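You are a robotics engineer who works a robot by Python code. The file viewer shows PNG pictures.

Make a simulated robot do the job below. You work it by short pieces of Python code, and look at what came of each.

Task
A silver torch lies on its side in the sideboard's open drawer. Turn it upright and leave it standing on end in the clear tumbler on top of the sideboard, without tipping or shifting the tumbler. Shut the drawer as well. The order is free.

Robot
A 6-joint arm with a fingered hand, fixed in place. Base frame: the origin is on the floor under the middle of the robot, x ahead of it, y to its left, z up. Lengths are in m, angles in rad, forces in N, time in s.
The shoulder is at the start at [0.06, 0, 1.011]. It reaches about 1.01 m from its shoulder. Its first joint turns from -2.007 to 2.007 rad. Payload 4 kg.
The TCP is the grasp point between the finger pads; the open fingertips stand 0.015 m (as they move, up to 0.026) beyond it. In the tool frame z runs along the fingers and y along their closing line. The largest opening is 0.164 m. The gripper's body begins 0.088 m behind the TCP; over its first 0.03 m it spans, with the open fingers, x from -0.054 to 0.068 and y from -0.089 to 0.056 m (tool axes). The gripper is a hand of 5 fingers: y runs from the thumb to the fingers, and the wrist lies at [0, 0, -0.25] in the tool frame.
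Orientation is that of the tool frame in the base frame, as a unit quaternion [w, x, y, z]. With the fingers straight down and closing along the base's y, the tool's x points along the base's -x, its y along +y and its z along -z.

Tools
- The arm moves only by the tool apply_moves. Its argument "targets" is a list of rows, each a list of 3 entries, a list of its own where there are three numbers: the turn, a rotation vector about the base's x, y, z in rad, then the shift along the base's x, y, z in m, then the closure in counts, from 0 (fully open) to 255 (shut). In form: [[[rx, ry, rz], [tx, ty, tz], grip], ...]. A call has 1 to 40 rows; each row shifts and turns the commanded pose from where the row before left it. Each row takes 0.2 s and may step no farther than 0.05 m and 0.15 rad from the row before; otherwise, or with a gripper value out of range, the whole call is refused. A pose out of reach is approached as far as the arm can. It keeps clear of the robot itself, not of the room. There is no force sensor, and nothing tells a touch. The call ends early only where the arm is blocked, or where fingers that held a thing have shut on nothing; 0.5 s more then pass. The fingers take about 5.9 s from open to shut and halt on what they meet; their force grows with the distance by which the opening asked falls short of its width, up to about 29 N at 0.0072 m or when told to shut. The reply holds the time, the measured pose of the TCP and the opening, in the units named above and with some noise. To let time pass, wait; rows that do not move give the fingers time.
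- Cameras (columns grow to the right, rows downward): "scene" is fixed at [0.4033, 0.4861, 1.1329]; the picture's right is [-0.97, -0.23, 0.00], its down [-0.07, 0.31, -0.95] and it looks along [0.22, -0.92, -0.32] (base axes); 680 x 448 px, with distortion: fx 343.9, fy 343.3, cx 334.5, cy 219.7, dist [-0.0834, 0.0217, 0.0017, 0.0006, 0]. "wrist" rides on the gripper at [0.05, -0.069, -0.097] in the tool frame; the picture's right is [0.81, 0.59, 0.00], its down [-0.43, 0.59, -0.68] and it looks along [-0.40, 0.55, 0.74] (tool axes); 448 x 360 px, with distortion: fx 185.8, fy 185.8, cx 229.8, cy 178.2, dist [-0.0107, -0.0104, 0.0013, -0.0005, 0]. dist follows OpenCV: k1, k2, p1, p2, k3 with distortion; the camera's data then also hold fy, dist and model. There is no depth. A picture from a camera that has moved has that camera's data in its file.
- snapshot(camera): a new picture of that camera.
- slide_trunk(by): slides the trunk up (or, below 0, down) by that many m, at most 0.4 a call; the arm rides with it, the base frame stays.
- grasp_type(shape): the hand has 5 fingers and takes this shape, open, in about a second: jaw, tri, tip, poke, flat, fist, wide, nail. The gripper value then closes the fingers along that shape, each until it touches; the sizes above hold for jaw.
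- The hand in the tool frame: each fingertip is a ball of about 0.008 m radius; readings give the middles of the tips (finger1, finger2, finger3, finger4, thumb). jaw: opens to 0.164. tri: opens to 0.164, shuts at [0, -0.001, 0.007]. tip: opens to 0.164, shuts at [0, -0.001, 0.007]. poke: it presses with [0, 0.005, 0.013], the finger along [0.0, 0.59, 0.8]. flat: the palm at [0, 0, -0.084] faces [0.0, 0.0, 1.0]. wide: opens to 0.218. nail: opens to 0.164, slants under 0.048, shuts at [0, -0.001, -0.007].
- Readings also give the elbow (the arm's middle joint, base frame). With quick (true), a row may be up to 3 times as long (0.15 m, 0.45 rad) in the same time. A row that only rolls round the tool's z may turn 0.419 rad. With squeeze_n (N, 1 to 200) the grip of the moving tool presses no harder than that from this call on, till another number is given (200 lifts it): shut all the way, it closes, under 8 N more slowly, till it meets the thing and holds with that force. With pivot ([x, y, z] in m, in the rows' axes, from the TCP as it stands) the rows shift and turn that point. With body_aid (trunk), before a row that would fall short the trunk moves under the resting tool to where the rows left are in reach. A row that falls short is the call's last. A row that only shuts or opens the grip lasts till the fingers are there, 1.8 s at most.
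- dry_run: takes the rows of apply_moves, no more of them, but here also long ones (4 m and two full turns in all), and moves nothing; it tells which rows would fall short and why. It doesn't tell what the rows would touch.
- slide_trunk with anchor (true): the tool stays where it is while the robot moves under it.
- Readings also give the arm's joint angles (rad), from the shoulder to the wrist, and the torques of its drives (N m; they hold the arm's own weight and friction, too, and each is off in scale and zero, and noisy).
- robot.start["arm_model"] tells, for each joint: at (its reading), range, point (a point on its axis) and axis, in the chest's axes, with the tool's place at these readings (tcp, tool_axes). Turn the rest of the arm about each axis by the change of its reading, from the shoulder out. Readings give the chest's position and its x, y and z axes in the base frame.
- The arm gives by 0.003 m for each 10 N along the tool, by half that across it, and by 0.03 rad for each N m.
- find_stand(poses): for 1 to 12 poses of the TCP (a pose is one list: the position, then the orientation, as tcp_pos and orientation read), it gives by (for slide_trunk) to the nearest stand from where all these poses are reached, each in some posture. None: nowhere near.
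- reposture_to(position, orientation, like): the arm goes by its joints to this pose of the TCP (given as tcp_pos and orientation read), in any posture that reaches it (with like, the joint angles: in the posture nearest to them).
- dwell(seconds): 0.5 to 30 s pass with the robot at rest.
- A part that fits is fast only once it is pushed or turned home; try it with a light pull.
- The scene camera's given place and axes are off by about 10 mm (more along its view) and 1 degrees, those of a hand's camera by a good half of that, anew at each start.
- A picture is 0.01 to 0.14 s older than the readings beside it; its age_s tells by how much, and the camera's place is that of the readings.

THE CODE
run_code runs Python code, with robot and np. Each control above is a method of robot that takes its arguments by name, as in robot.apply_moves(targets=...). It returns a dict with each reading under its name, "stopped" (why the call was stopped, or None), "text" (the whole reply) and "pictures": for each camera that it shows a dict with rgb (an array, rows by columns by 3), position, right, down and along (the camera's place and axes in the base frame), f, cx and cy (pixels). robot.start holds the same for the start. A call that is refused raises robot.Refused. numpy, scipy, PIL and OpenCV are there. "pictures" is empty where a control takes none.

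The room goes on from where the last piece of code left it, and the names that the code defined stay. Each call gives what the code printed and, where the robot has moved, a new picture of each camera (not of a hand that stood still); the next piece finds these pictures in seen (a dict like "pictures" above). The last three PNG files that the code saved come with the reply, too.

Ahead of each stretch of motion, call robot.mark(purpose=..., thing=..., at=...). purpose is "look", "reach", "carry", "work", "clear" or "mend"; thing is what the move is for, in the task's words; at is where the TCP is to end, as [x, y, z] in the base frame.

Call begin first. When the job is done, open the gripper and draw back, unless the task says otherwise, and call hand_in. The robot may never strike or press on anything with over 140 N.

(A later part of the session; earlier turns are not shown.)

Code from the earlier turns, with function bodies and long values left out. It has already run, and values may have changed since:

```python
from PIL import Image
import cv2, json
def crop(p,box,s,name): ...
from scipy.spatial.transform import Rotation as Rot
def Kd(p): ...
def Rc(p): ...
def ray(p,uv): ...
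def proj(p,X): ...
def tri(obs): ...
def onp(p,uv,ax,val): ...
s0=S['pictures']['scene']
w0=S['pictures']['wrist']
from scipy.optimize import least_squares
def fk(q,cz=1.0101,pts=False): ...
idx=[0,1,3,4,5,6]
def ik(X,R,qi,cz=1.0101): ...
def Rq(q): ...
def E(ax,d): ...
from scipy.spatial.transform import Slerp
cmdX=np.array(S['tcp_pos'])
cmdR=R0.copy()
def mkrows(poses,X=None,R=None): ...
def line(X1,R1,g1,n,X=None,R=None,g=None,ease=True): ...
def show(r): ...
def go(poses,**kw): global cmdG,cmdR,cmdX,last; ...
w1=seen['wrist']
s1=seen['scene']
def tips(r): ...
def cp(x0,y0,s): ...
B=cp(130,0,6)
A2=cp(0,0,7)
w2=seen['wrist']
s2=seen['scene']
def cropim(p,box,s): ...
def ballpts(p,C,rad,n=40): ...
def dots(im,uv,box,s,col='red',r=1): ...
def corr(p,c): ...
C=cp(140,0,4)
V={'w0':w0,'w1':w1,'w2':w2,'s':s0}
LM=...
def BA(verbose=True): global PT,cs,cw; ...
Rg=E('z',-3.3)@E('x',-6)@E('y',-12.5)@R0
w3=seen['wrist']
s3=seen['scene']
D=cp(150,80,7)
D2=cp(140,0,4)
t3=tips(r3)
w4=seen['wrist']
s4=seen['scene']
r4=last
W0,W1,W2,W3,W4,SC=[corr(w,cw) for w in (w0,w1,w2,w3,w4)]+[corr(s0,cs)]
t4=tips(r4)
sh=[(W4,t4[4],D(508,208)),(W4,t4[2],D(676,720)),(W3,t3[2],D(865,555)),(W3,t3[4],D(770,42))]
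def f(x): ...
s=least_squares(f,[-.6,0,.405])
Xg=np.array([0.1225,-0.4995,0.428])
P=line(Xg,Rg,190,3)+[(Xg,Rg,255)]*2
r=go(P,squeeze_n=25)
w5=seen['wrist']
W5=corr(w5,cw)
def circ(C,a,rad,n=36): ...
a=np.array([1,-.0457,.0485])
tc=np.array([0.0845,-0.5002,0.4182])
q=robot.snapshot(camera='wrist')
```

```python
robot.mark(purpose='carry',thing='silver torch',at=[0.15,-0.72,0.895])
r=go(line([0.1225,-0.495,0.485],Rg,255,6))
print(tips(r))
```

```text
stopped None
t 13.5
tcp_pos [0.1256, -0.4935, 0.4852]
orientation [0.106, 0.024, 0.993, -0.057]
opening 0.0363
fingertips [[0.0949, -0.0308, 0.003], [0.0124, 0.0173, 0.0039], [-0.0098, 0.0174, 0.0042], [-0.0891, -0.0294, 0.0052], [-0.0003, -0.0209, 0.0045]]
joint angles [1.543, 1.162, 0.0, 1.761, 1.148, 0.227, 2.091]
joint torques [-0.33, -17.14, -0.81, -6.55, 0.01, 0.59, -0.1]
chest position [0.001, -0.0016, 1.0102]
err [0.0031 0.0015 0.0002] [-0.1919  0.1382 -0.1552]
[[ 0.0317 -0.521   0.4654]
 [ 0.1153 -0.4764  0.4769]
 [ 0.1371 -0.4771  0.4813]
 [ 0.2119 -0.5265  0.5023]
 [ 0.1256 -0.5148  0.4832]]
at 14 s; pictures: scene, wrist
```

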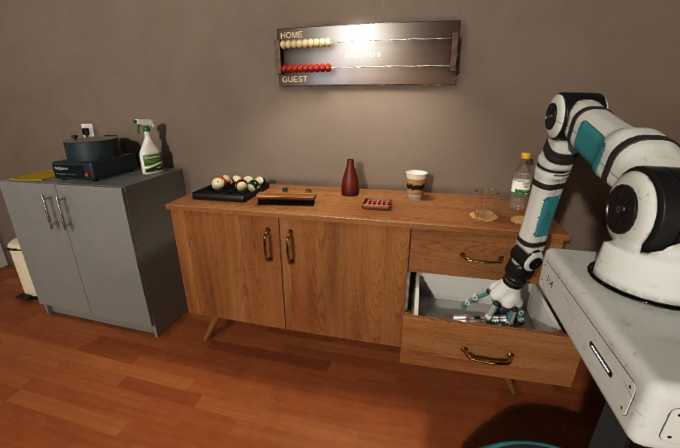

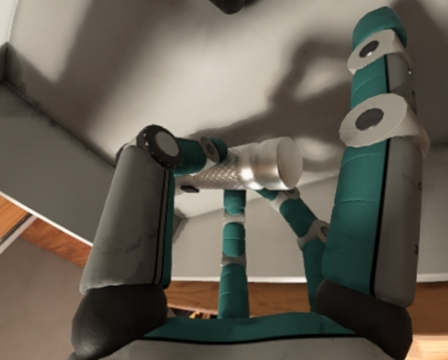

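```python
w6=seen['wrist'];s6=seen['scene'];r6=last;W6=corr(w6,cw)
crop(w6,(150,100,330,230),6,'a.png')
crop(s6,(440,270,550,345),10,'b.png')
q=robot.snapshot(camera='wrist');crop(q['pictures']['wrist'],(150,100,330,230),6,'c.png')
```

```text
at 14 s; pictures: a.png, b.png, c.png
```

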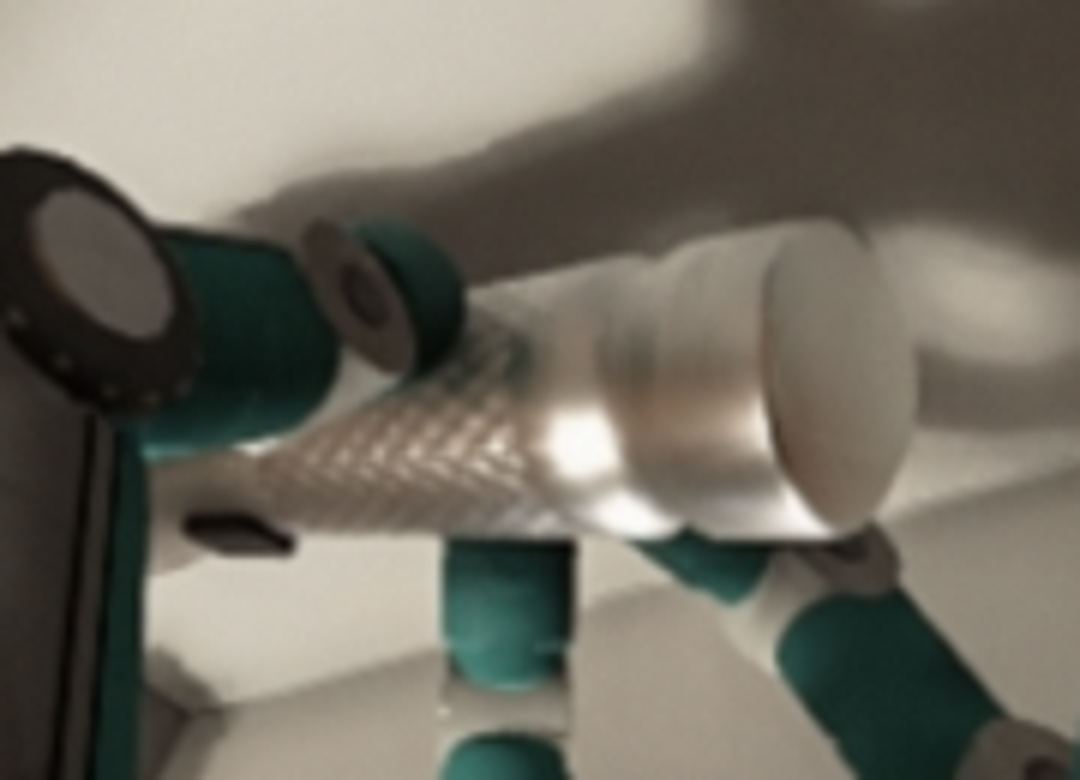

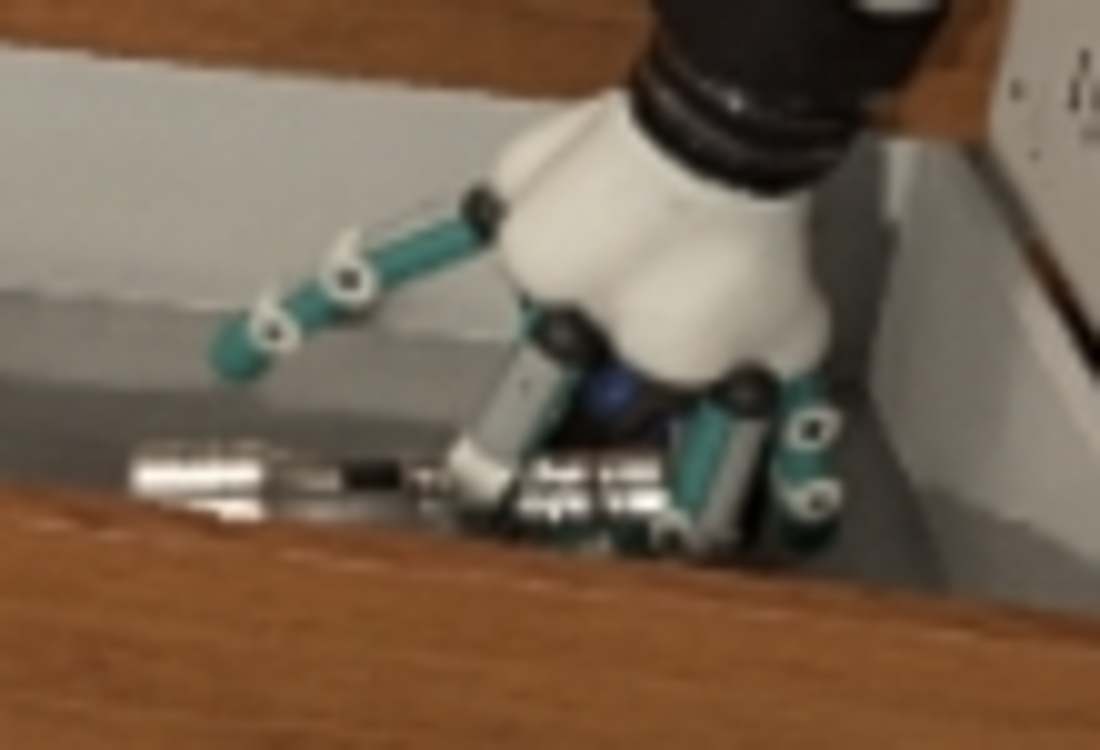

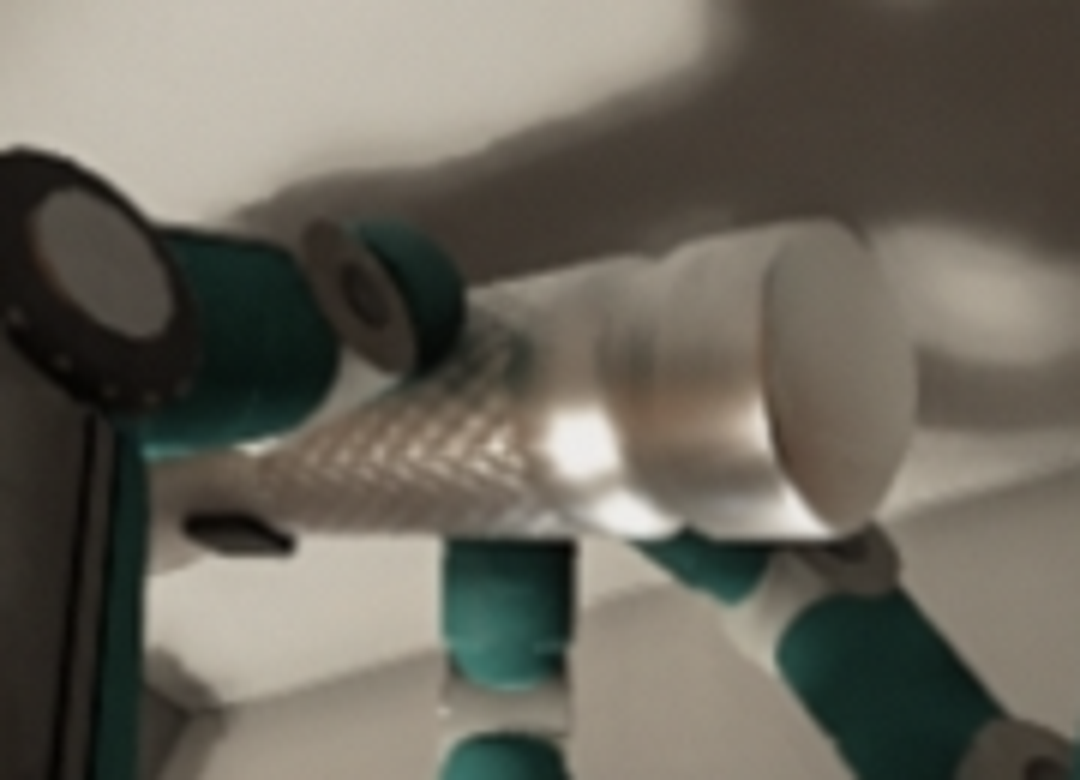

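```python
F=cp(150,100,6);G=cp(440,270,10)
def fit_torch(r,sil,pts,x0=None,prior=True):
    Rt=Rq(r['orientation']);Xt=np.array(r['tcp_pos'])
    def un(x):
        a=np.array([-np.cos(x[3])*np.cos(x[4]),np.sin(x[4]),np.sin(x[3])*np.cos(x[4])]);return x[:3],a
    def f(x):
        t,a=un(x);T=Xt+Rt@t;aw=Rt@a;res=[];rad=dict(c=x[5]+.0005,b=x[5],h=x[7])
        for cam,uv,k in sil:
            o,v=ray(cam,uv);n=np.cross(aw,v);n/=np.linalg.norm(n);res.append((abs((o-T)@n)-rad[k])/np.linalg.norm(o-T)*cam['f']/.6)
        for cam,uv,d in pts:
            res+=list((proj(cam,T+aw*(x[6] if d=='head' else d))[0]-uv)/.6)
        res+=[(x[5]-.0145)/.0005,(x[6]-.173)/.004,(x[7]-.021)/.0007]
        for i in (1,2,4):
            p=np.array(r['fingertips'][i]);res.append((np.linalg.norm(np.cross(p-t,a))-x[5]-.0065)/.0015)
        return res
    s=least_squares(f,[.038,0,-.01,.4,0,.0145,.173,.021] if x0 is None else x0,x_scale=[.01]*3+[.1,.1,.001,.01,.001]);t,a=un(s.x)
    print('tail',t,'axis',a,'phi,yaw',np.degrees(s.x[3:5]),'r,L,rh',s.x[5:],'\nres',np.round(s.fun,1),'\nworld tail',Xt+Rt@t,'head',Xt+Rt@(t+a*s.x[6]),'axis',Rt@a)
    return t,a,s.x
tt,ta,tx=fit_torch(r6,[(W6,F(800,221),'c'),(W6,F(690,243),'c'),(W6,F(600,260),'b'),(W6,F(480,289),'b'),(W6,F(830,540),'c'),(W6,F(730,539),'c'),(W6,F(600,539),'b'),(W6,F(320,530),'b')],
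 [(W6,F(842,380),0),(SC,G(130,478),'head'),(SC,G(665,482),0)])
for i in range(5):
    p=np.array(r6['fingertips'][i])-tt;print(i,'along',p@ta,'off',p-(p@ta)*ta,np.linalg.norm(np.cross(p,ta)))
```

```text
tail [ 0.0397 -0.0013 -0.0151] axis [-0.8961 -0.0732  0.4378] phi,yaw [26.0402 -4.1995] r,L,rh [0.014  0.1647 0.021 ] 
res [ 0.3 -0.2  1.1 -1.1 -0.3 -0.4  1.3 -1.3  0.3  0.  -1.   1.7 -0.7  2.9 -1.  -2.1  0.   0.7  1.7 -2.8] 
world tail [ 0.0836 -0.4916  0.4915] head [ 0.2419 -0.5174  0.4542] axis [ 0.9614 -0.1563 -0.2264]
0 along -0.03936573754307545 off [ 0.0199 -0.0324  0.0353] 0.05185664421998326
1 along 0.031432032694708144 off [0.0008 0.0209 0.0052] 0.021583223158573858
2 along 0.051448897538631876 off [-0.0034  0.0225 -0.0033] 0.022986274522885226
3 along 0.1263725516379692 off [-0.0156 -0.0188 -0.0351] 0.04273630231514717
4 along 0.04587225566502521 off [ 0.0011 -0.0162 -0.0005] 0.016257369443160828
at 14 s; pictures: none, as the robot has not moved
```

```python
T8=cp(440,140,8)
# coaster circle from scene + first wrist picture
co=[(SC,T8(235,595)),(SC,T8(468,618)),(SC,T8(365,650)),(SC,T8(290,637)),(SC,T8(430,645)),(W0,A2(267,5)),(W0,A2(245,65)),(W0,A2(195,102)),(W0,A2(135,111)),(W0,A2(75,95)),(W0,A2(25,50))]
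s=least_squares(lambda x:[np.linalg.norm(onp(c,uv,2,x[2])[:2]-x[:2])-x[3] for c,uv in co],[.15,-.73,.755,.05]);print('coaster',s.x,s.fun)
for n,uv in [('rimL',T8(283,402)),('rimR',T8(473,420)),('baseL',T8(270,583)),('baseR',T8(442,598))]: print(n,onp(SC,uv,1,s.x[1]))
def Rplace(a,psi):
    # torch axis straight down; tool z heads along angle psi (deg, base xy)
    a=a/np.linalg.norm(a);h=np.array([0,0,1.])-a*a[2];h/=np.linalg.norm(h)
    H=np.array([np.cos(np.radians(psi)),np.sin(np.radians(psi)),0]);Dn=np.array([0,0,-1.])
    return np.stack([Dn,H,np.cross(Dn,H)],1)@np.stack([a,h,np.cross(a,h)],1).T
a_est=np.array([-np.cos(np.radians(25)),-0.035,np.sin(np.radians(25))])
Rp=Rplace(a_est,-125);print(Rp,np.degrees(Rot.from_matrix(Rp@Rg.T).magnitude()))
from scipy.interpolate import CubicSpline
def spline(pts,n):
    pts=np.array(pts);d=np.r_[0,np.cumsum(np.linalg.norm(np.diff(pts,axis=0),axis=1))];c=CubicSpline(d/d[-1],pts,bc_type='natural')
    u=np.arange(1,n+1)/n;s=.3*u+.7*(3*u*u-2*u**3);return c(s),s
Xs,ss=spline([cmdX,[0.12,-0.48,0.62],[0.115,-0.49,0.80],[0.12,-0.55,0.95],[0.13,-0.63,1.0]],28)
sl=Slerp([0,1],Rot.from_matrix([Rg,Rp]))
P=[(x,sl(min(1,s_/.85)).as_matrix(),255) for x,s_ in zip(Xs,ss)]
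q=np.array(r6['joint angles'])
for x,R,g in P:
    q,e=ik(x,R,q);print(x,q[idx],'head',x+R@(tt+ta*.17),'cam',x+R@[.05,-.069,-.097],'wr',x+R@[0,0,-.25])
print(robot.dry_run(targets=mkrows(P))['text'])
def camat(X,R):
    Rt=Rq(r6['orientation']);Xt=np.array(r6['tcp_pos']);p=dict(W6);p['position']=X+R@Rt.T@(W6['position']-Xt)
    for k in('right','down','along'):p[k]=R@Rt.T@W6[k]
    return p
for X in ([.13,-.63,1.0],[.13,-.60,.99],[.145,-.72,1.0],[.145,-.72,.89]):
    print(X,proj(camat(np.array(X),Rp),np.array([[.145,-.72,.845],[.145,-.72,.76]])).ravel())
```

```text
coaster [ 0.1486 -0.7455  0.7448  0.0501] [ 0.0002  0.0017  0.001   0.0016 -0.0036  0.0001  0.0006 -0.0002  0.      0.0003 -0.0018]
rimL [ 0.1894 -0.7455  0.8397]
rimR [ 0.1092 -0.7455  0.837 ]
baseL [ 0.1847 -0.7455  0.7561]
baseR [ 0.1106 -0.7455  0.7549]
[[-0.2105 -0.8279 -0.5199]
 [-0.3679  0.5598 -0.7425]
 [ 0.9058  0.035  -0.4224]] 93.19492755858113
[ 0.1224 -0.4939  0.4926] [1.5409 1.1422 1.7763 1.11   0.2123 2.1139] head [ 0.2436 -0.5169  0.4583] cam [ 0.0519 -0.5499  0.5852] wr [ 0.0745 -0.4641  0.7361]
[ 0.1222 -0.4925  0.5031] [1.5272 1.109  1.8075 1.0733 0.1847 2.141 ] head [ 0.2428 -0.5137  0.4656] cam [ 0.0553 -0.5486  0.5982] wr [ 0.0806 -0.4607  0.7475]
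[ 0.1221 -0.4907  0.5161] [1.51   1.0682 1.8448 1.0015 0.1512 2.2008] head [ 0.2417 -0.5099  0.4747] cam [ 0.0598 -0.5469  0.6143] wr [ 0.0884 -0.4564  0.7614]
[ 0.1218 -0.4887  0.5316] [1.4893 1.0209 1.8864 0.8505 0.1142 2.338 ] head [ 0.2401 -0.5054  0.4855] cam [ 0.0652 -0.5448  0.6331] wr [ 0.0975 -0.4511  0.7775]
[ 0.1215 -0.4865  0.5492] [1.4653 0.9682 1.9309 0.4971 0.0802 2.6756] head [ 0.238  -0.5006  0.4978] cam [ 0.0715 -0.5423  0.6543] wr [ 0.1077 -0.4449  0.7953]
[ 0.1212 -0.4843  0.5688] [ 1.4383  0.9113  1.9765 -0.2152  0.0694  3.3702] head [ 0.2352 -0.4957  0.5116] cam [ 0.0787 -0.5394  0.6775] wr [ 0.1189 -0.4379  0.8144]
[ 0.1207 -0.4822  0.59  ] [ 1.409   0.8513  2.0215 -0.8191  0.0997  3.954 ] head [ 0.2316 -0.4909  0.5266] cam [ 0.0866 -0.5362  0.7022] wr [ 0.1308 -0.4301  0.8343]
[ 0.1202 -0.4804  0.6128] [ 1.3776  0.7894  2.0644 -1.0832  0.1529  4.195 ] head [ 0.2272 -0.4866  0.5428] cam [ 0.0951 -0.5328  0.7281] wr [ 0.1432 -0.4218  0.8547]
[ 0.1195 -0.4792  0.6368] [ 1.345   0.727   2.104  -1.1984  0.2156  4.2833] head [ 0.2219 -0.483   0.5601] cam [ 0.1041 -0.5295  0.7547] wr [ 0.1557 -0.4133  0.8752]
[ 0.1187 -0.4788  0.6618] [ 1.3118  0.665   2.1394 -1.255   0.2833  4.3086] head [ 0.2158 -0.4804  0.5784] cam [ 0.1135 -0.5263  0.7818] wr [ 0.168  -0.4047  0.8955]
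[ 0.1178 -0.4791  0.6878] [ 1.2786  0.6043  2.1703 -1.2865  0.354   4.3034] head [ 0.2088 -0.479   0.5977] cam [ 0.1232 -0.5233  0.809 ] wr [ 0.1799 -0.3962  0.9153]
[ 0.1169 -0.4803  0.7144] [ 1.2463  0.5457  2.1963 -1.3072  0.426   4.2814] head [ 0.2011 -0.4789  0.618 ] cam [ 0.133  -0.5206  0.8361] wr [ 0.1913 -0.388   0.9346]
[ 0.1161 -0.4825  0.7417] [ 1.2155  0.4897  2.2175 -1.324   0.4981  4.2489] head [ 0.1929 -0.4802  0.6393] cam [ 0.1429 -0.5182  0.8629] wr [ 0.2019 -0.3803  0.9532]
[ 0.1155 -0.4856  0.7695] [ 1.1869  0.4368  2.2339 -1.3406  0.5687  4.2093] head [ 0.1843 -0.483   0.6616] cam [ 0.1527 -0.5164  0.8893] wr [ 0.2116 -0.3732  0.9711]
[ 0.115  -0.4896  0.7977] [ 1.161   0.3872  2.2457 -1.3592  0.6365  4.1645] head [ 0.1756 -0.4872  0.6849] cam [ 0.1624 -0.515   0.9151] wr [ 0.2202 -0.3668  0.9883]
[ 0.1149 -0.4946  0.8259] [ 1.1383  0.3415  2.253  -1.381   0.7002  4.1159] head [ 0.1669 -0.4929  0.7089] cam [ 0.1718 -0.5143  0.9401] wr [ 0.2278 -0.3615  1.0048]
[ 0.115  -0.5009  0.8535] [ 1.1195  0.3018  2.2551 -1.4078  0.7582  4.0661] head [ 0.1584 -0.5004  0.733 ] cam [ 0.1808 -0.5146  0.9637] wr [ 0.2342 -0.3576  1.0201]
[ 0.1156 -0.5087  0.8796] [ 1.1054  0.2705  2.2515 -1.441   0.809   4.0175] head [ 0.1503 -0.5099  0.7563] cam [ 0.1895 -0.5164  0.9851] wr [ 0.2396 -0.3557  1.0335]
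[ 0.1164 -0.5184  0.9034] [ 1.0964  0.2491  2.2422 -1.4809  0.8516  3.9724] head [ 0.1428 -0.5215  0.7782] cam [ 0.1976 -0.5199  1.0038] wr [ 0.2438 -0.356   1.0446]
[ 0.1177 -0.5298  0.9245] [ 1.0925  0.2384  2.2274 -1.5272  0.886   3.9325] head [ 0.1359 -0.5353  0.7979] cam [ 0.2051 -0.5254  1.0194] wr [ 0.247  -0.3588  1.053 ]
[ 0.1192 -0.543   0.9424] [ 1.0933  0.2383  2.2077 -1.5787  0.9125  3.8989] head [ 0.1299 -0.551   0.8151] cam [ 0.212  -0.5329  1.0316] wr [ 0.2493 -0.364   1.0587]
[ 0.1209 -0.5576  0.957 ] [ 1.0988  0.2472  2.1815 -1.6267  0.9299  3.8693] head [ 0.1252 -0.5679  0.8295] cam [ 0.2179 -0.5426  1.0409] wr [ 0.2509 -0.372   1.0626]
[ 0.1228 -0.5728  0.9687] [ 1.1109  0.2557  2.1306 -1.604   0.9199  3.8166] head [ 0.127  -0.5832  0.8412] cam [ 0.2198 -0.5578  1.0525] wr [ 0.2528 -0.3872  1.0743]
[ 0.1247 -0.5877  0.9781] [ 1.122   0.2699  2.0801 -1.5843  0.9113  3.7712] head [ 0.1289 -0.5981  0.8505] cam [ 0.2217 -0.5727  1.0619] wr [ 0.2546 -0.4021  1.0837]
[ 0.1264 -0.6014  0.9857] [ 1.1316  0.2864  2.033  -1.5669  0.9043  3.7323] head [ 0.1306 -0.6118  0.8581] cam [ 0.2234 -0.5864  1.0695] wr [ 0.2564 -0.4158  1.0913]
[ 0.1279 -0.6133  0.9918] [ 1.1394  0.3024  1.9914 -1.5519  0.8987  3.6995] head [ 0.1321 -0.6237  0.8643] cam [ 0.2249 -0.5983  1.0756] wr [ 0.2579 -0.4277  1.0974]
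[ 0.1291 -0.6229  0.9966] [ 1.1455  0.3162  1.9571 -1.5395  0.8946  3.6733] head [ 0.1333 -0.6333  0.869 ] cam [ 0.2261 -0.6079  1.0804] wr [ 0.2591 -0.4373  1.1022]
[ 0.13 -0.63  1.  ] [ 1.1498  0.3267  1.9317 -1.5302  0.8919  3.654 ] head [ 0.1342 -0.6404  0.8725] cam [ 0.227  -0.615   1.0838] wr [ 0.26   -0.4444  1.1056]
would fall short: row 7, 8, 9, 10, 11, 12, 13, 14, 15, 16, 17, 18, 20, 22 (row 7: joint 6 at its end (1 is at the shoulder); short by 0.022 m and 0.087 rad; another posture of the arm reaches the last pose; with body_aid the robot looks for a place from which the rows are in reach)
fingertips at the last pose, as now bent (base frame): [[0.135, -0.684, 1.084], [0.113, -0.627, 1.01], [0.117, -0.619, 0.99], [0.172, -0.617, 0.917], [0.147, -0.644, 0.998]]
[0.13, -0.63, 1.0] [124.1778 111.8991 102.9626 129.0418]
[0.13, -0.6, 0.99] [127.9688  85.1928 105.6352 107.9223]
[0.145, -0.72, 1.0] [135.9568 185.9793 112.701  188.3211]
[0.145, -0.72, 0.89] [190.9398 180.4779 145.1556 185.0556]
at 14 s; pictures: scene, wrist
```

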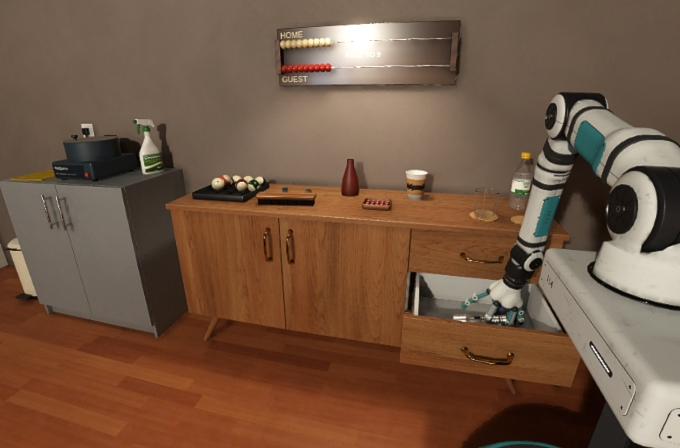

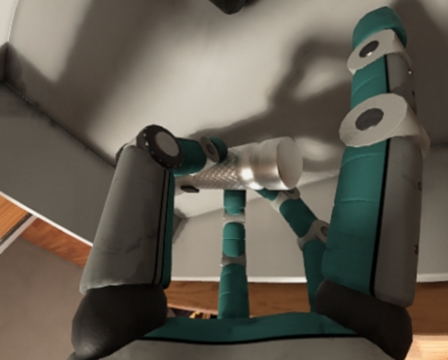

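```python
XA=np.array([0.128,-0.60,0.985])
qs,_=ik(cmdX,cmdR,np.array(r6['joint angles']))
qe,e=ik(XA,Rp,[1.13,.28,0,2.03,1.58,-.9,.55]);print(qs,qe,e)
def wristpath(Xs,ws,qs,qe):
    q=qs.copy();out=[];Q=[]
    for x,w in zip(Xs,ws):
        q[4:]=qs[4:]+(qe[4:]-qs[4:])*w
        def f(v):
            q[[0,1,3]]=v;return fk(q)[0]-x
        q[[0,1,3]]=least_squares(f,q[[0,1,3]].copy()).x
        R=fk(q)[1];U,_,Vt=np.linalg.svd(R);out.append((x,U@Vt,255));Q.append(q.copy())
    return out,Q
Xs,ss=spline([cmdX,[0.12,-0.48,0.62],[0.118,-0.485,0.80],[0.121,-0.53,0.93],XA],28)
ws=np.stack([ss,1-(1-ss)**1.5,ss],1)
P,Q=wristpath(Xs,ws,qs,qe)
for (x,R,g),q,row in zip(P,Q,mkrows(P)):
    print(x,q[idx],'head',x+R@(tt+ta*.17),'cam',x+R@[.05,-.069,-.097],'f4',(x+R@[-.09,-.03,0])[1].round(3),round(np.linalg.norm(row[0]),3))
d=robot.dry_run(targets=mkrows(P));print(d)
```

```text
[1.5507 1.1667 0.     1.7528 1.1292 0.2328 2.102 ] [ 1.1271  0.2863  0.      2.0349  1.5761 -0.9075  0.5932] 1.1042473634246165e-08
[ 0.1224 -0.494   0.4922] [1.5411 1.1429 1.7778 1.1352 0.21   2.0819] head [ 0.2437 -0.5164  0.458 ] cam [ 0.0522 -0.55    0.5851] f4 -0.525 0.031
[ 0.1222 -0.4927  0.5021] [1.5278 1.1108 1.8111 1.1434 0.1791 2.0543] head [ 0.243  -0.5126  0.4648] cam [ 0.0562 -0.5488  0.5979] f4 -0.521 0.043
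[ 0.1219 -0.4911  0.5145] [1.511  1.0714 1.8512 1.1536 0.1408 2.0197] head [ 0.242  -0.5079  0.4732] cam [ 0.0613 -0.5471  0.6138] f4 -0.516 0.054
[ 0.1217 -0.4893  0.5291] [1.491  1.0257 1.8965 1.1657 0.096  1.9788] head [ 0.2404 -0.5024  0.4831] cam [ 0.0675 -0.5449  0.6323] f4 -0.51 0.063
[ 0.1213 -0.4872  0.5458] [1.468  0.975  1.9455 1.1795 0.0458 1.9321] head [ 0.2383 -0.4965  0.4944] cam [ 0.0749 -0.5421  0.653 ] f4 -0.504 0.072
[ 0.121  -0.4851  0.5644] [ 1.4424  0.9201  1.9965  1.1949 -0.0091  1.8803] head [ 0.2353 -0.4903  0.507 ] cam [ 0.0831 -0.5386  0.6756] f4 -0.497 0.08
[ 0.1206 -0.483   0.5845] [ 1.4145  0.8621  2.0483  1.2116 -0.0676  1.8238] head [ 0.2316 -0.4841  0.5206] cam [ 0.0922 -0.5345  0.6995] f4 -0.489 0.087
[ 0.1202 -0.481   0.6061] [ 1.3848  0.802   2.0995  1.2295 -0.1288  1.7633] head [ 0.2269 -0.4784  0.5354] cam [ 0.102  -0.5297  0.7243] f4 -0.482 0.092
[ 0.1198 -0.4794  0.6289] [ 1.3541  0.7407  2.1488  1.2485 -0.1918  1.6993] head [ 0.2214 -0.4734  0.5512] cam [ 0.1122 -0.5245  0.7497] f4 -0.475 0.095
[ 0.1194 -0.4783  0.6527] [ 1.3228  0.6789  2.1953  1.2683 -0.2557  1.6324] head [ 0.215  -0.4695  0.568 ] cam [ 0.1226 -0.5189  0.7753] f4 -0.469 0.097
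[ 0.1191 -0.4777  0.6774] [ 1.2916  0.6173  2.2379  1.2888 -0.3197  1.5632] head [ 0.208  -0.467   0.5858] cam [ 0.1329 -0.5131  0.8007] f4 -0.464 0.098
[ 0.1187 -0.4778  0.7027] [ 1.2612  0.5565  2.276   1.3098 -0.383   1.4923] head [ 0.2004 -0.4661  0.6048] cam [ 0.143  -0.5075  0.826 ] f4 -0.461 0.096
[ 0.1184 -0.4786  0.7285] [ 1.2323  0.497   2.3088  1.3312 -0.4447  1.4202] head [ 0.1925 -0.4669  0.6248] cam [ 0.1525 -0.5022  0.8508] f4 -0.459 0.093
[ 0.1182 -0.4802  0.7548] [ 1.2053  0.4394  2.3357  1.3527 -0.5044  1.3476] head [ 0.1846 -0.4693  0.6458] cam [ 0.1614 -0.4976  0.8752] f4 -0.458 0.089
[ 0.118  -0.4827  0.7812] [ 1.1809  0.3844  2.3562  1.3742 -0.5612  1.2749] head [ 0.1768 -0.4735  0.6678] cam [ 0.1696 -0.4938  0.8991] f4 -0.46 0.084
[ 0.118  -0.4861  0.8078] [ 1.1594  0.3324  2.3699  1.3955 -0.6146  1.2028] head [ 0.1694 -0.4791  0.6907] cam [ 0.1769 -0.4913  0.9225] f4 -0.462 0.078
[ 0.1181 -0.4904  0.834 ] [ 1.1411  0.2852  2.3758  1.4165 -0.6642  1.1319] head [ 0.1626 -0.4863  0.714 ] cam [ 0.1835 -0.4902  0.9452] f4 -0.467 0.071
[ 0.1183 -0.4962  0.8591] [ 1.1264  0.2458  2.3723  1.437  -0.7095  1.0627] head [ 0.1564 -0.495   0.7369] cam [ 0.1895 -0.4912  0.9667] f4 -0.473 0.064
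[ 0.1188 -0.5036  0.8824] [ 1.1156  0.2168  2.3586  1.4569 -0.7503  0.9959] head [ 0.151  -0.5053  0.7585] cam [ 0.1949 -0.4948  0.9863] f4 -0.482 0.056
[ 0.1195 -0.5127  0.9034] [ 1.1088  0.1996  2.3345  1.4758 -0.7862  0.9319] head [ 0.1463 -0.517   0.7783] cam [ 0.2    -0.5012  1.0037] f4 -0.492 0.049
[ 0.1204 -0.5237  0.9217] [ 1.1055  0.1944  2.301   1.4937 -0.8172  0.8713] head [ 0.1424 -0.53    0.7957] cam [ 0.2047 -0.5102  1.0186] f4 -0.504 0.042
[ 0.1216 -0.5361  0.937 ] [ 1.1054  0.2004  2.2598  1.5105 -0.8433  0.8149] head [ 0.1393 -0.544   0.8104] cam [ 0.2091 -0.5216  1.0307] f4 -0.518 0.036
[ 0.1229 -0.5494  0.9495] [ 1.1077  0.2141  2.2143  1.5258 -0.8644  0.763 ] head [ 0.1368 -0.5583  0.8226] cam [ 0.2132 -0.5344  1.0406] f4 -0.532 0.031
[ 0.1242 -0.5625  0.9599] [ 1.1114  0.2314  2.1684  1.5396 -0.8809  0.7163] head [ 0.135  -0.572   0.8327] cam [ 0.2167 -0.5473  1.0487] f4 -0.545 0.025
[ 0.1254 -0.5746  0.9685] [ 1.1156  0.249   2.1253  1.5518 -0.893   0.6754] head [ 0.1337 -0.5846  0.8412] cam [ 0.2197 -0.5595  1.0554] f4 -0.558 0.02
[ 0.1265 -0.5852  0.9755] [ 1.1199  0.2648  2.0876  1.562  -0.9011  0.6409] head [ 0.1329 -0.5954  0.8481] cam [ 0.2221 -0.5701  1.061 ] f4 -0.569 0.015
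[ 0.1274 -0.5937  0.981 ] [ 1.1239  0.2775  2.057   1.5702 -0.9058  0.6133] head [ 0.1324 -0.6041  0.8535] cam [ 0.2239 -0.5787  1.0655] f4 -0.577 0.01
[ 0.128 -0.6    0.985] [ 1.1271  0.2863  2.0349  1.5761 -0.9075  0.5932] head [ 0.1322 -0.6104  0.8575] cam [ 0.225  -0.585   1.0688] f4 -0.584 0.006
{'stopped': None, 'text': 'every row is in reach\nfingertips at the last pose, as now bent (base frame): [[0.134, -0.654, 1.069], [0.111, -0.597, 0.995], [0.115, -0.589, 0.975], [0.17, -0.587, 0.901], [0.145, -0.614, 0.983]]', 'every row is in reach': '', 'fingertips at the last pose, as now bent (base frame)': [[0.134, -0.654, 1.069], [0.111, -0.597, 0.995], [0.115, -0.589, 0.975], [0.17, -0.587, 0.901], [0.145, -0.614, 0.983]], 'pictures': {}}
at 14 s; pictures: scene, wrist
```

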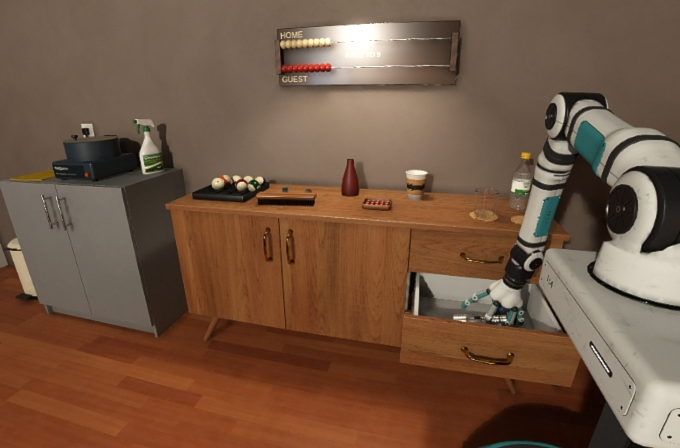

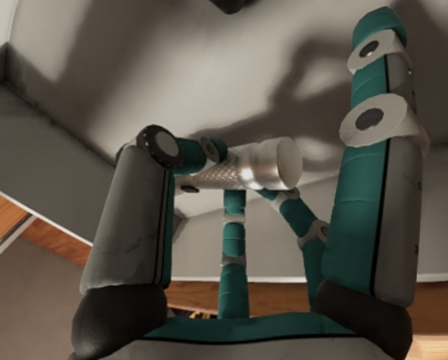

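```python
robot.mark(purpose='carry',thing='silver torch',at=[0.15,-0.735,0.885])
r=go(P)
```

```text
stopped None
t 20.1
tcp_pos [0.1297, -0.5995, 0.9853]
orientation [-0.479, -0.404, 0.742, -0.238]
opening 0.036
fingertips [[0.0949, -0.0308, 0.003], [0.0123, 0.0171, 0.0051], [-0.0116, 0.0159, 0.0036], [-0.0891, -0.0294, 0.0052], [-0.0003, -0.0209, 0.0045]]
joint angles [1.124, 0.281, 0.0, 2.037, 1.583, -0.908, 0.59]
joint torques [-0.24, -13.62, -0.8, -14.61, -1.02, -1.09, -0.1]
chest position [-0.0002, -0.0012, 1.0102]
err [0.0017 0.0005 0.0003] [ 0.2455 -0.2446 -0.0394]
at 20 s; pictures: scene, wrist
```

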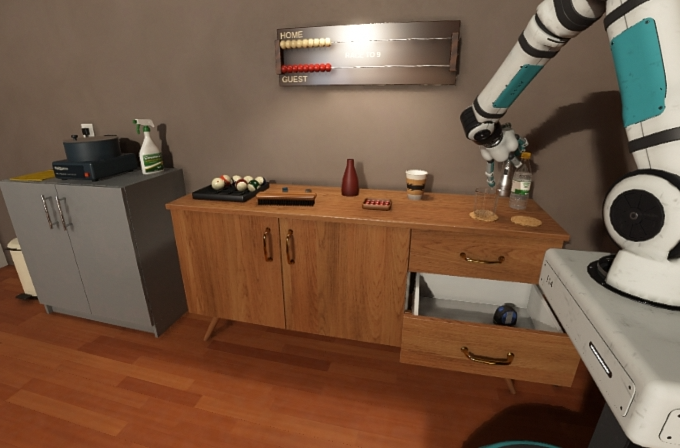

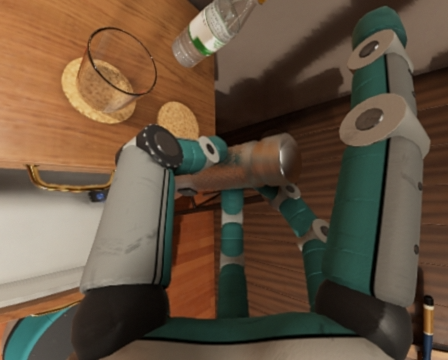

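```python
w7=seen['wrist'];s7=seen['scene'];r7=last
def avg(cam,n=6):
    ps=[robot.snapshot(camera=cam)['pictures'][cam] for _ in range(n)]
    p=dict(ps[0]);p['rgb']=np.mean([np.asarray(q['rgb'],float) for q in ps],0)
    for k in('position','right','down','along'):p[k]=np.mean([q[k] for q in ps],0)
    return p
w7=avg('wrist');s7=avg('scene')
crop(w7,(50,15,170,135),9,'a.png')
crop(w7,(150,100,330,230),6,'b.png')
crop(s7,(455,115,555,235),9,'c.png')
```

```text
at 20 s; pictures: a.png, b.png, c.png
```

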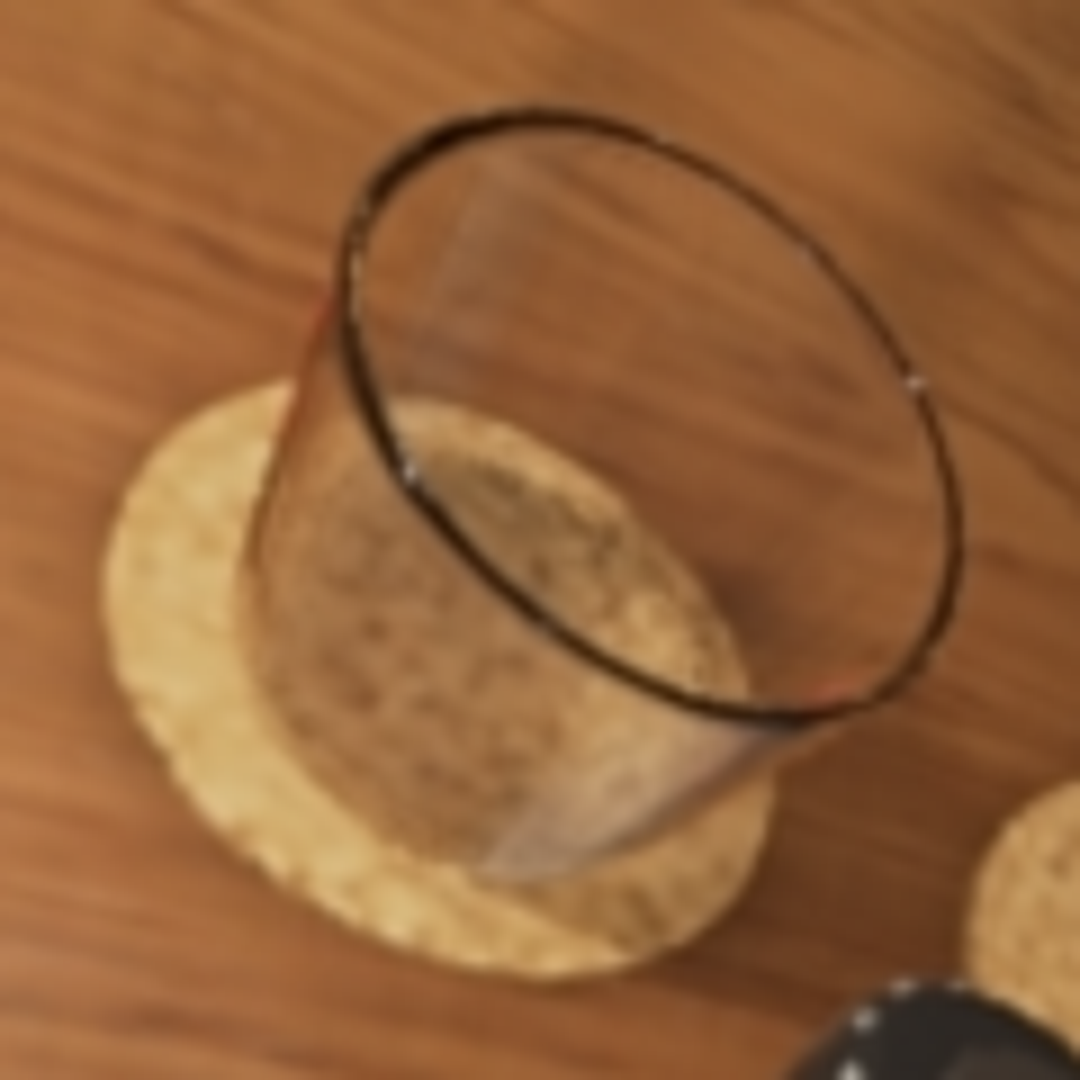

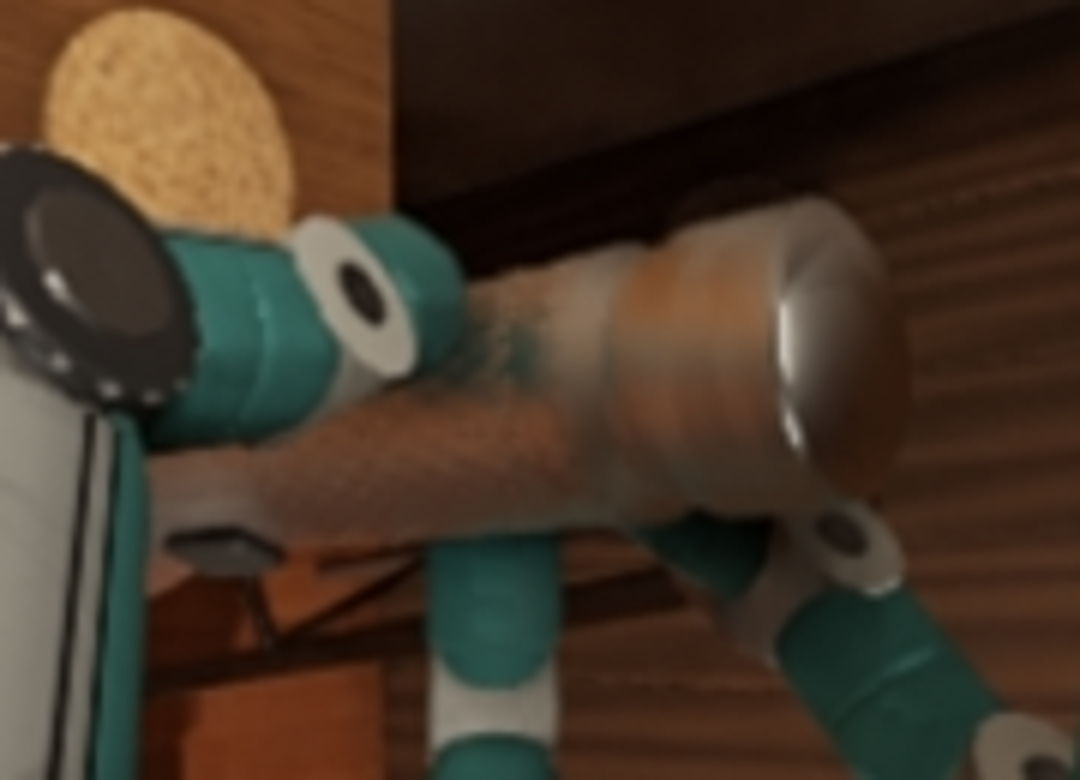

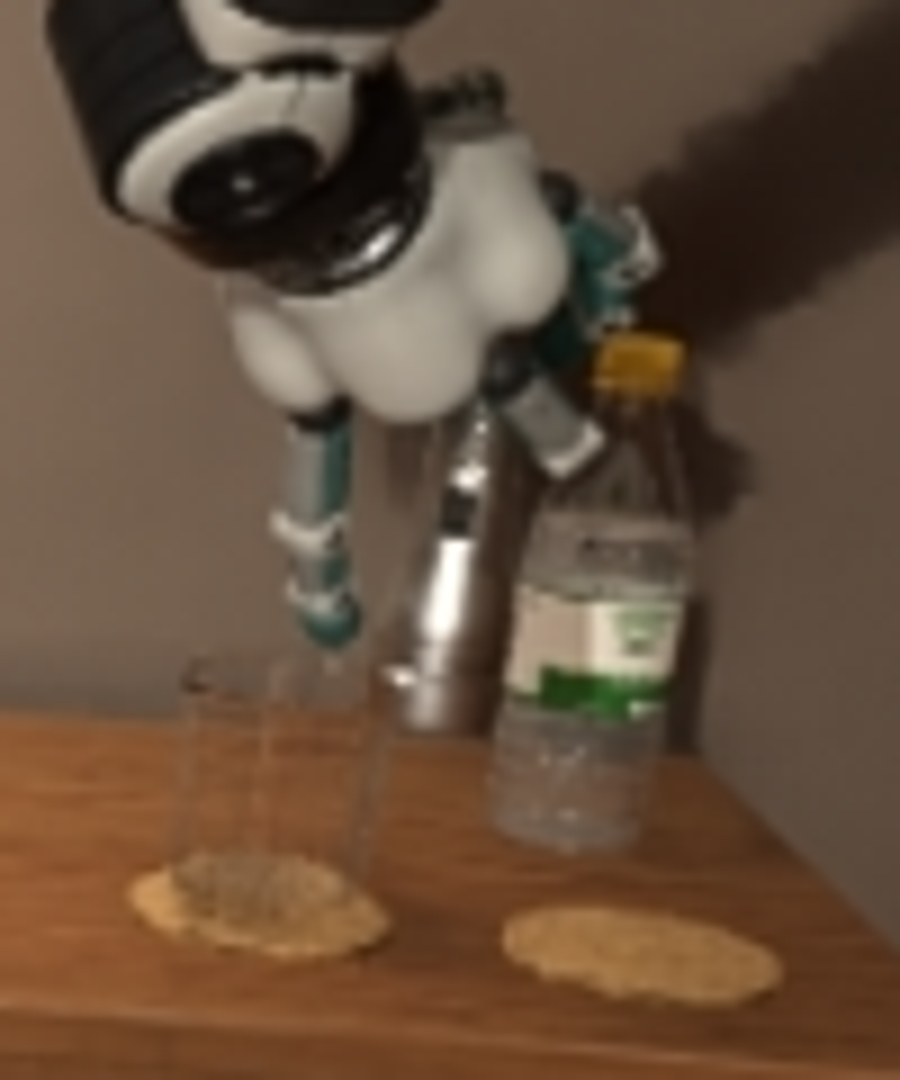

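```python
def enh(p,box,s,lo=1,hi=99,gamma=.8):
    a=np.asarray(p['rgb'],np.float32)[box[1]:box[3],box[0]:box[2]]
    l,h=np.percentile(a,lo),np.percentile(a,hi);a=np.clip((a-l)/(h-l),0,1)**gamma*255
    return Image.fromarray(np.clip(cv2.resize(a,None,fx=s,fy=s,interpolation=cv2.INTER_CUBIC),0,255).astype(np.uint8))
crop(w7,(0,130,130,220),8,'a.png')
enh(s7,(480,155,525,205),20,0,93).save('b.png')
sa=dict(s0);sa['rgb']=np.mean([np.asarray(s['rgb'],float) for s in (s0,s1,s2,s3,s4,s6)],0)
enh(sa,(462,180,512,228),20,0,100,1).save('c.png')
```

```text
at 20 s; pictures: a.png, b.png, c.png
```

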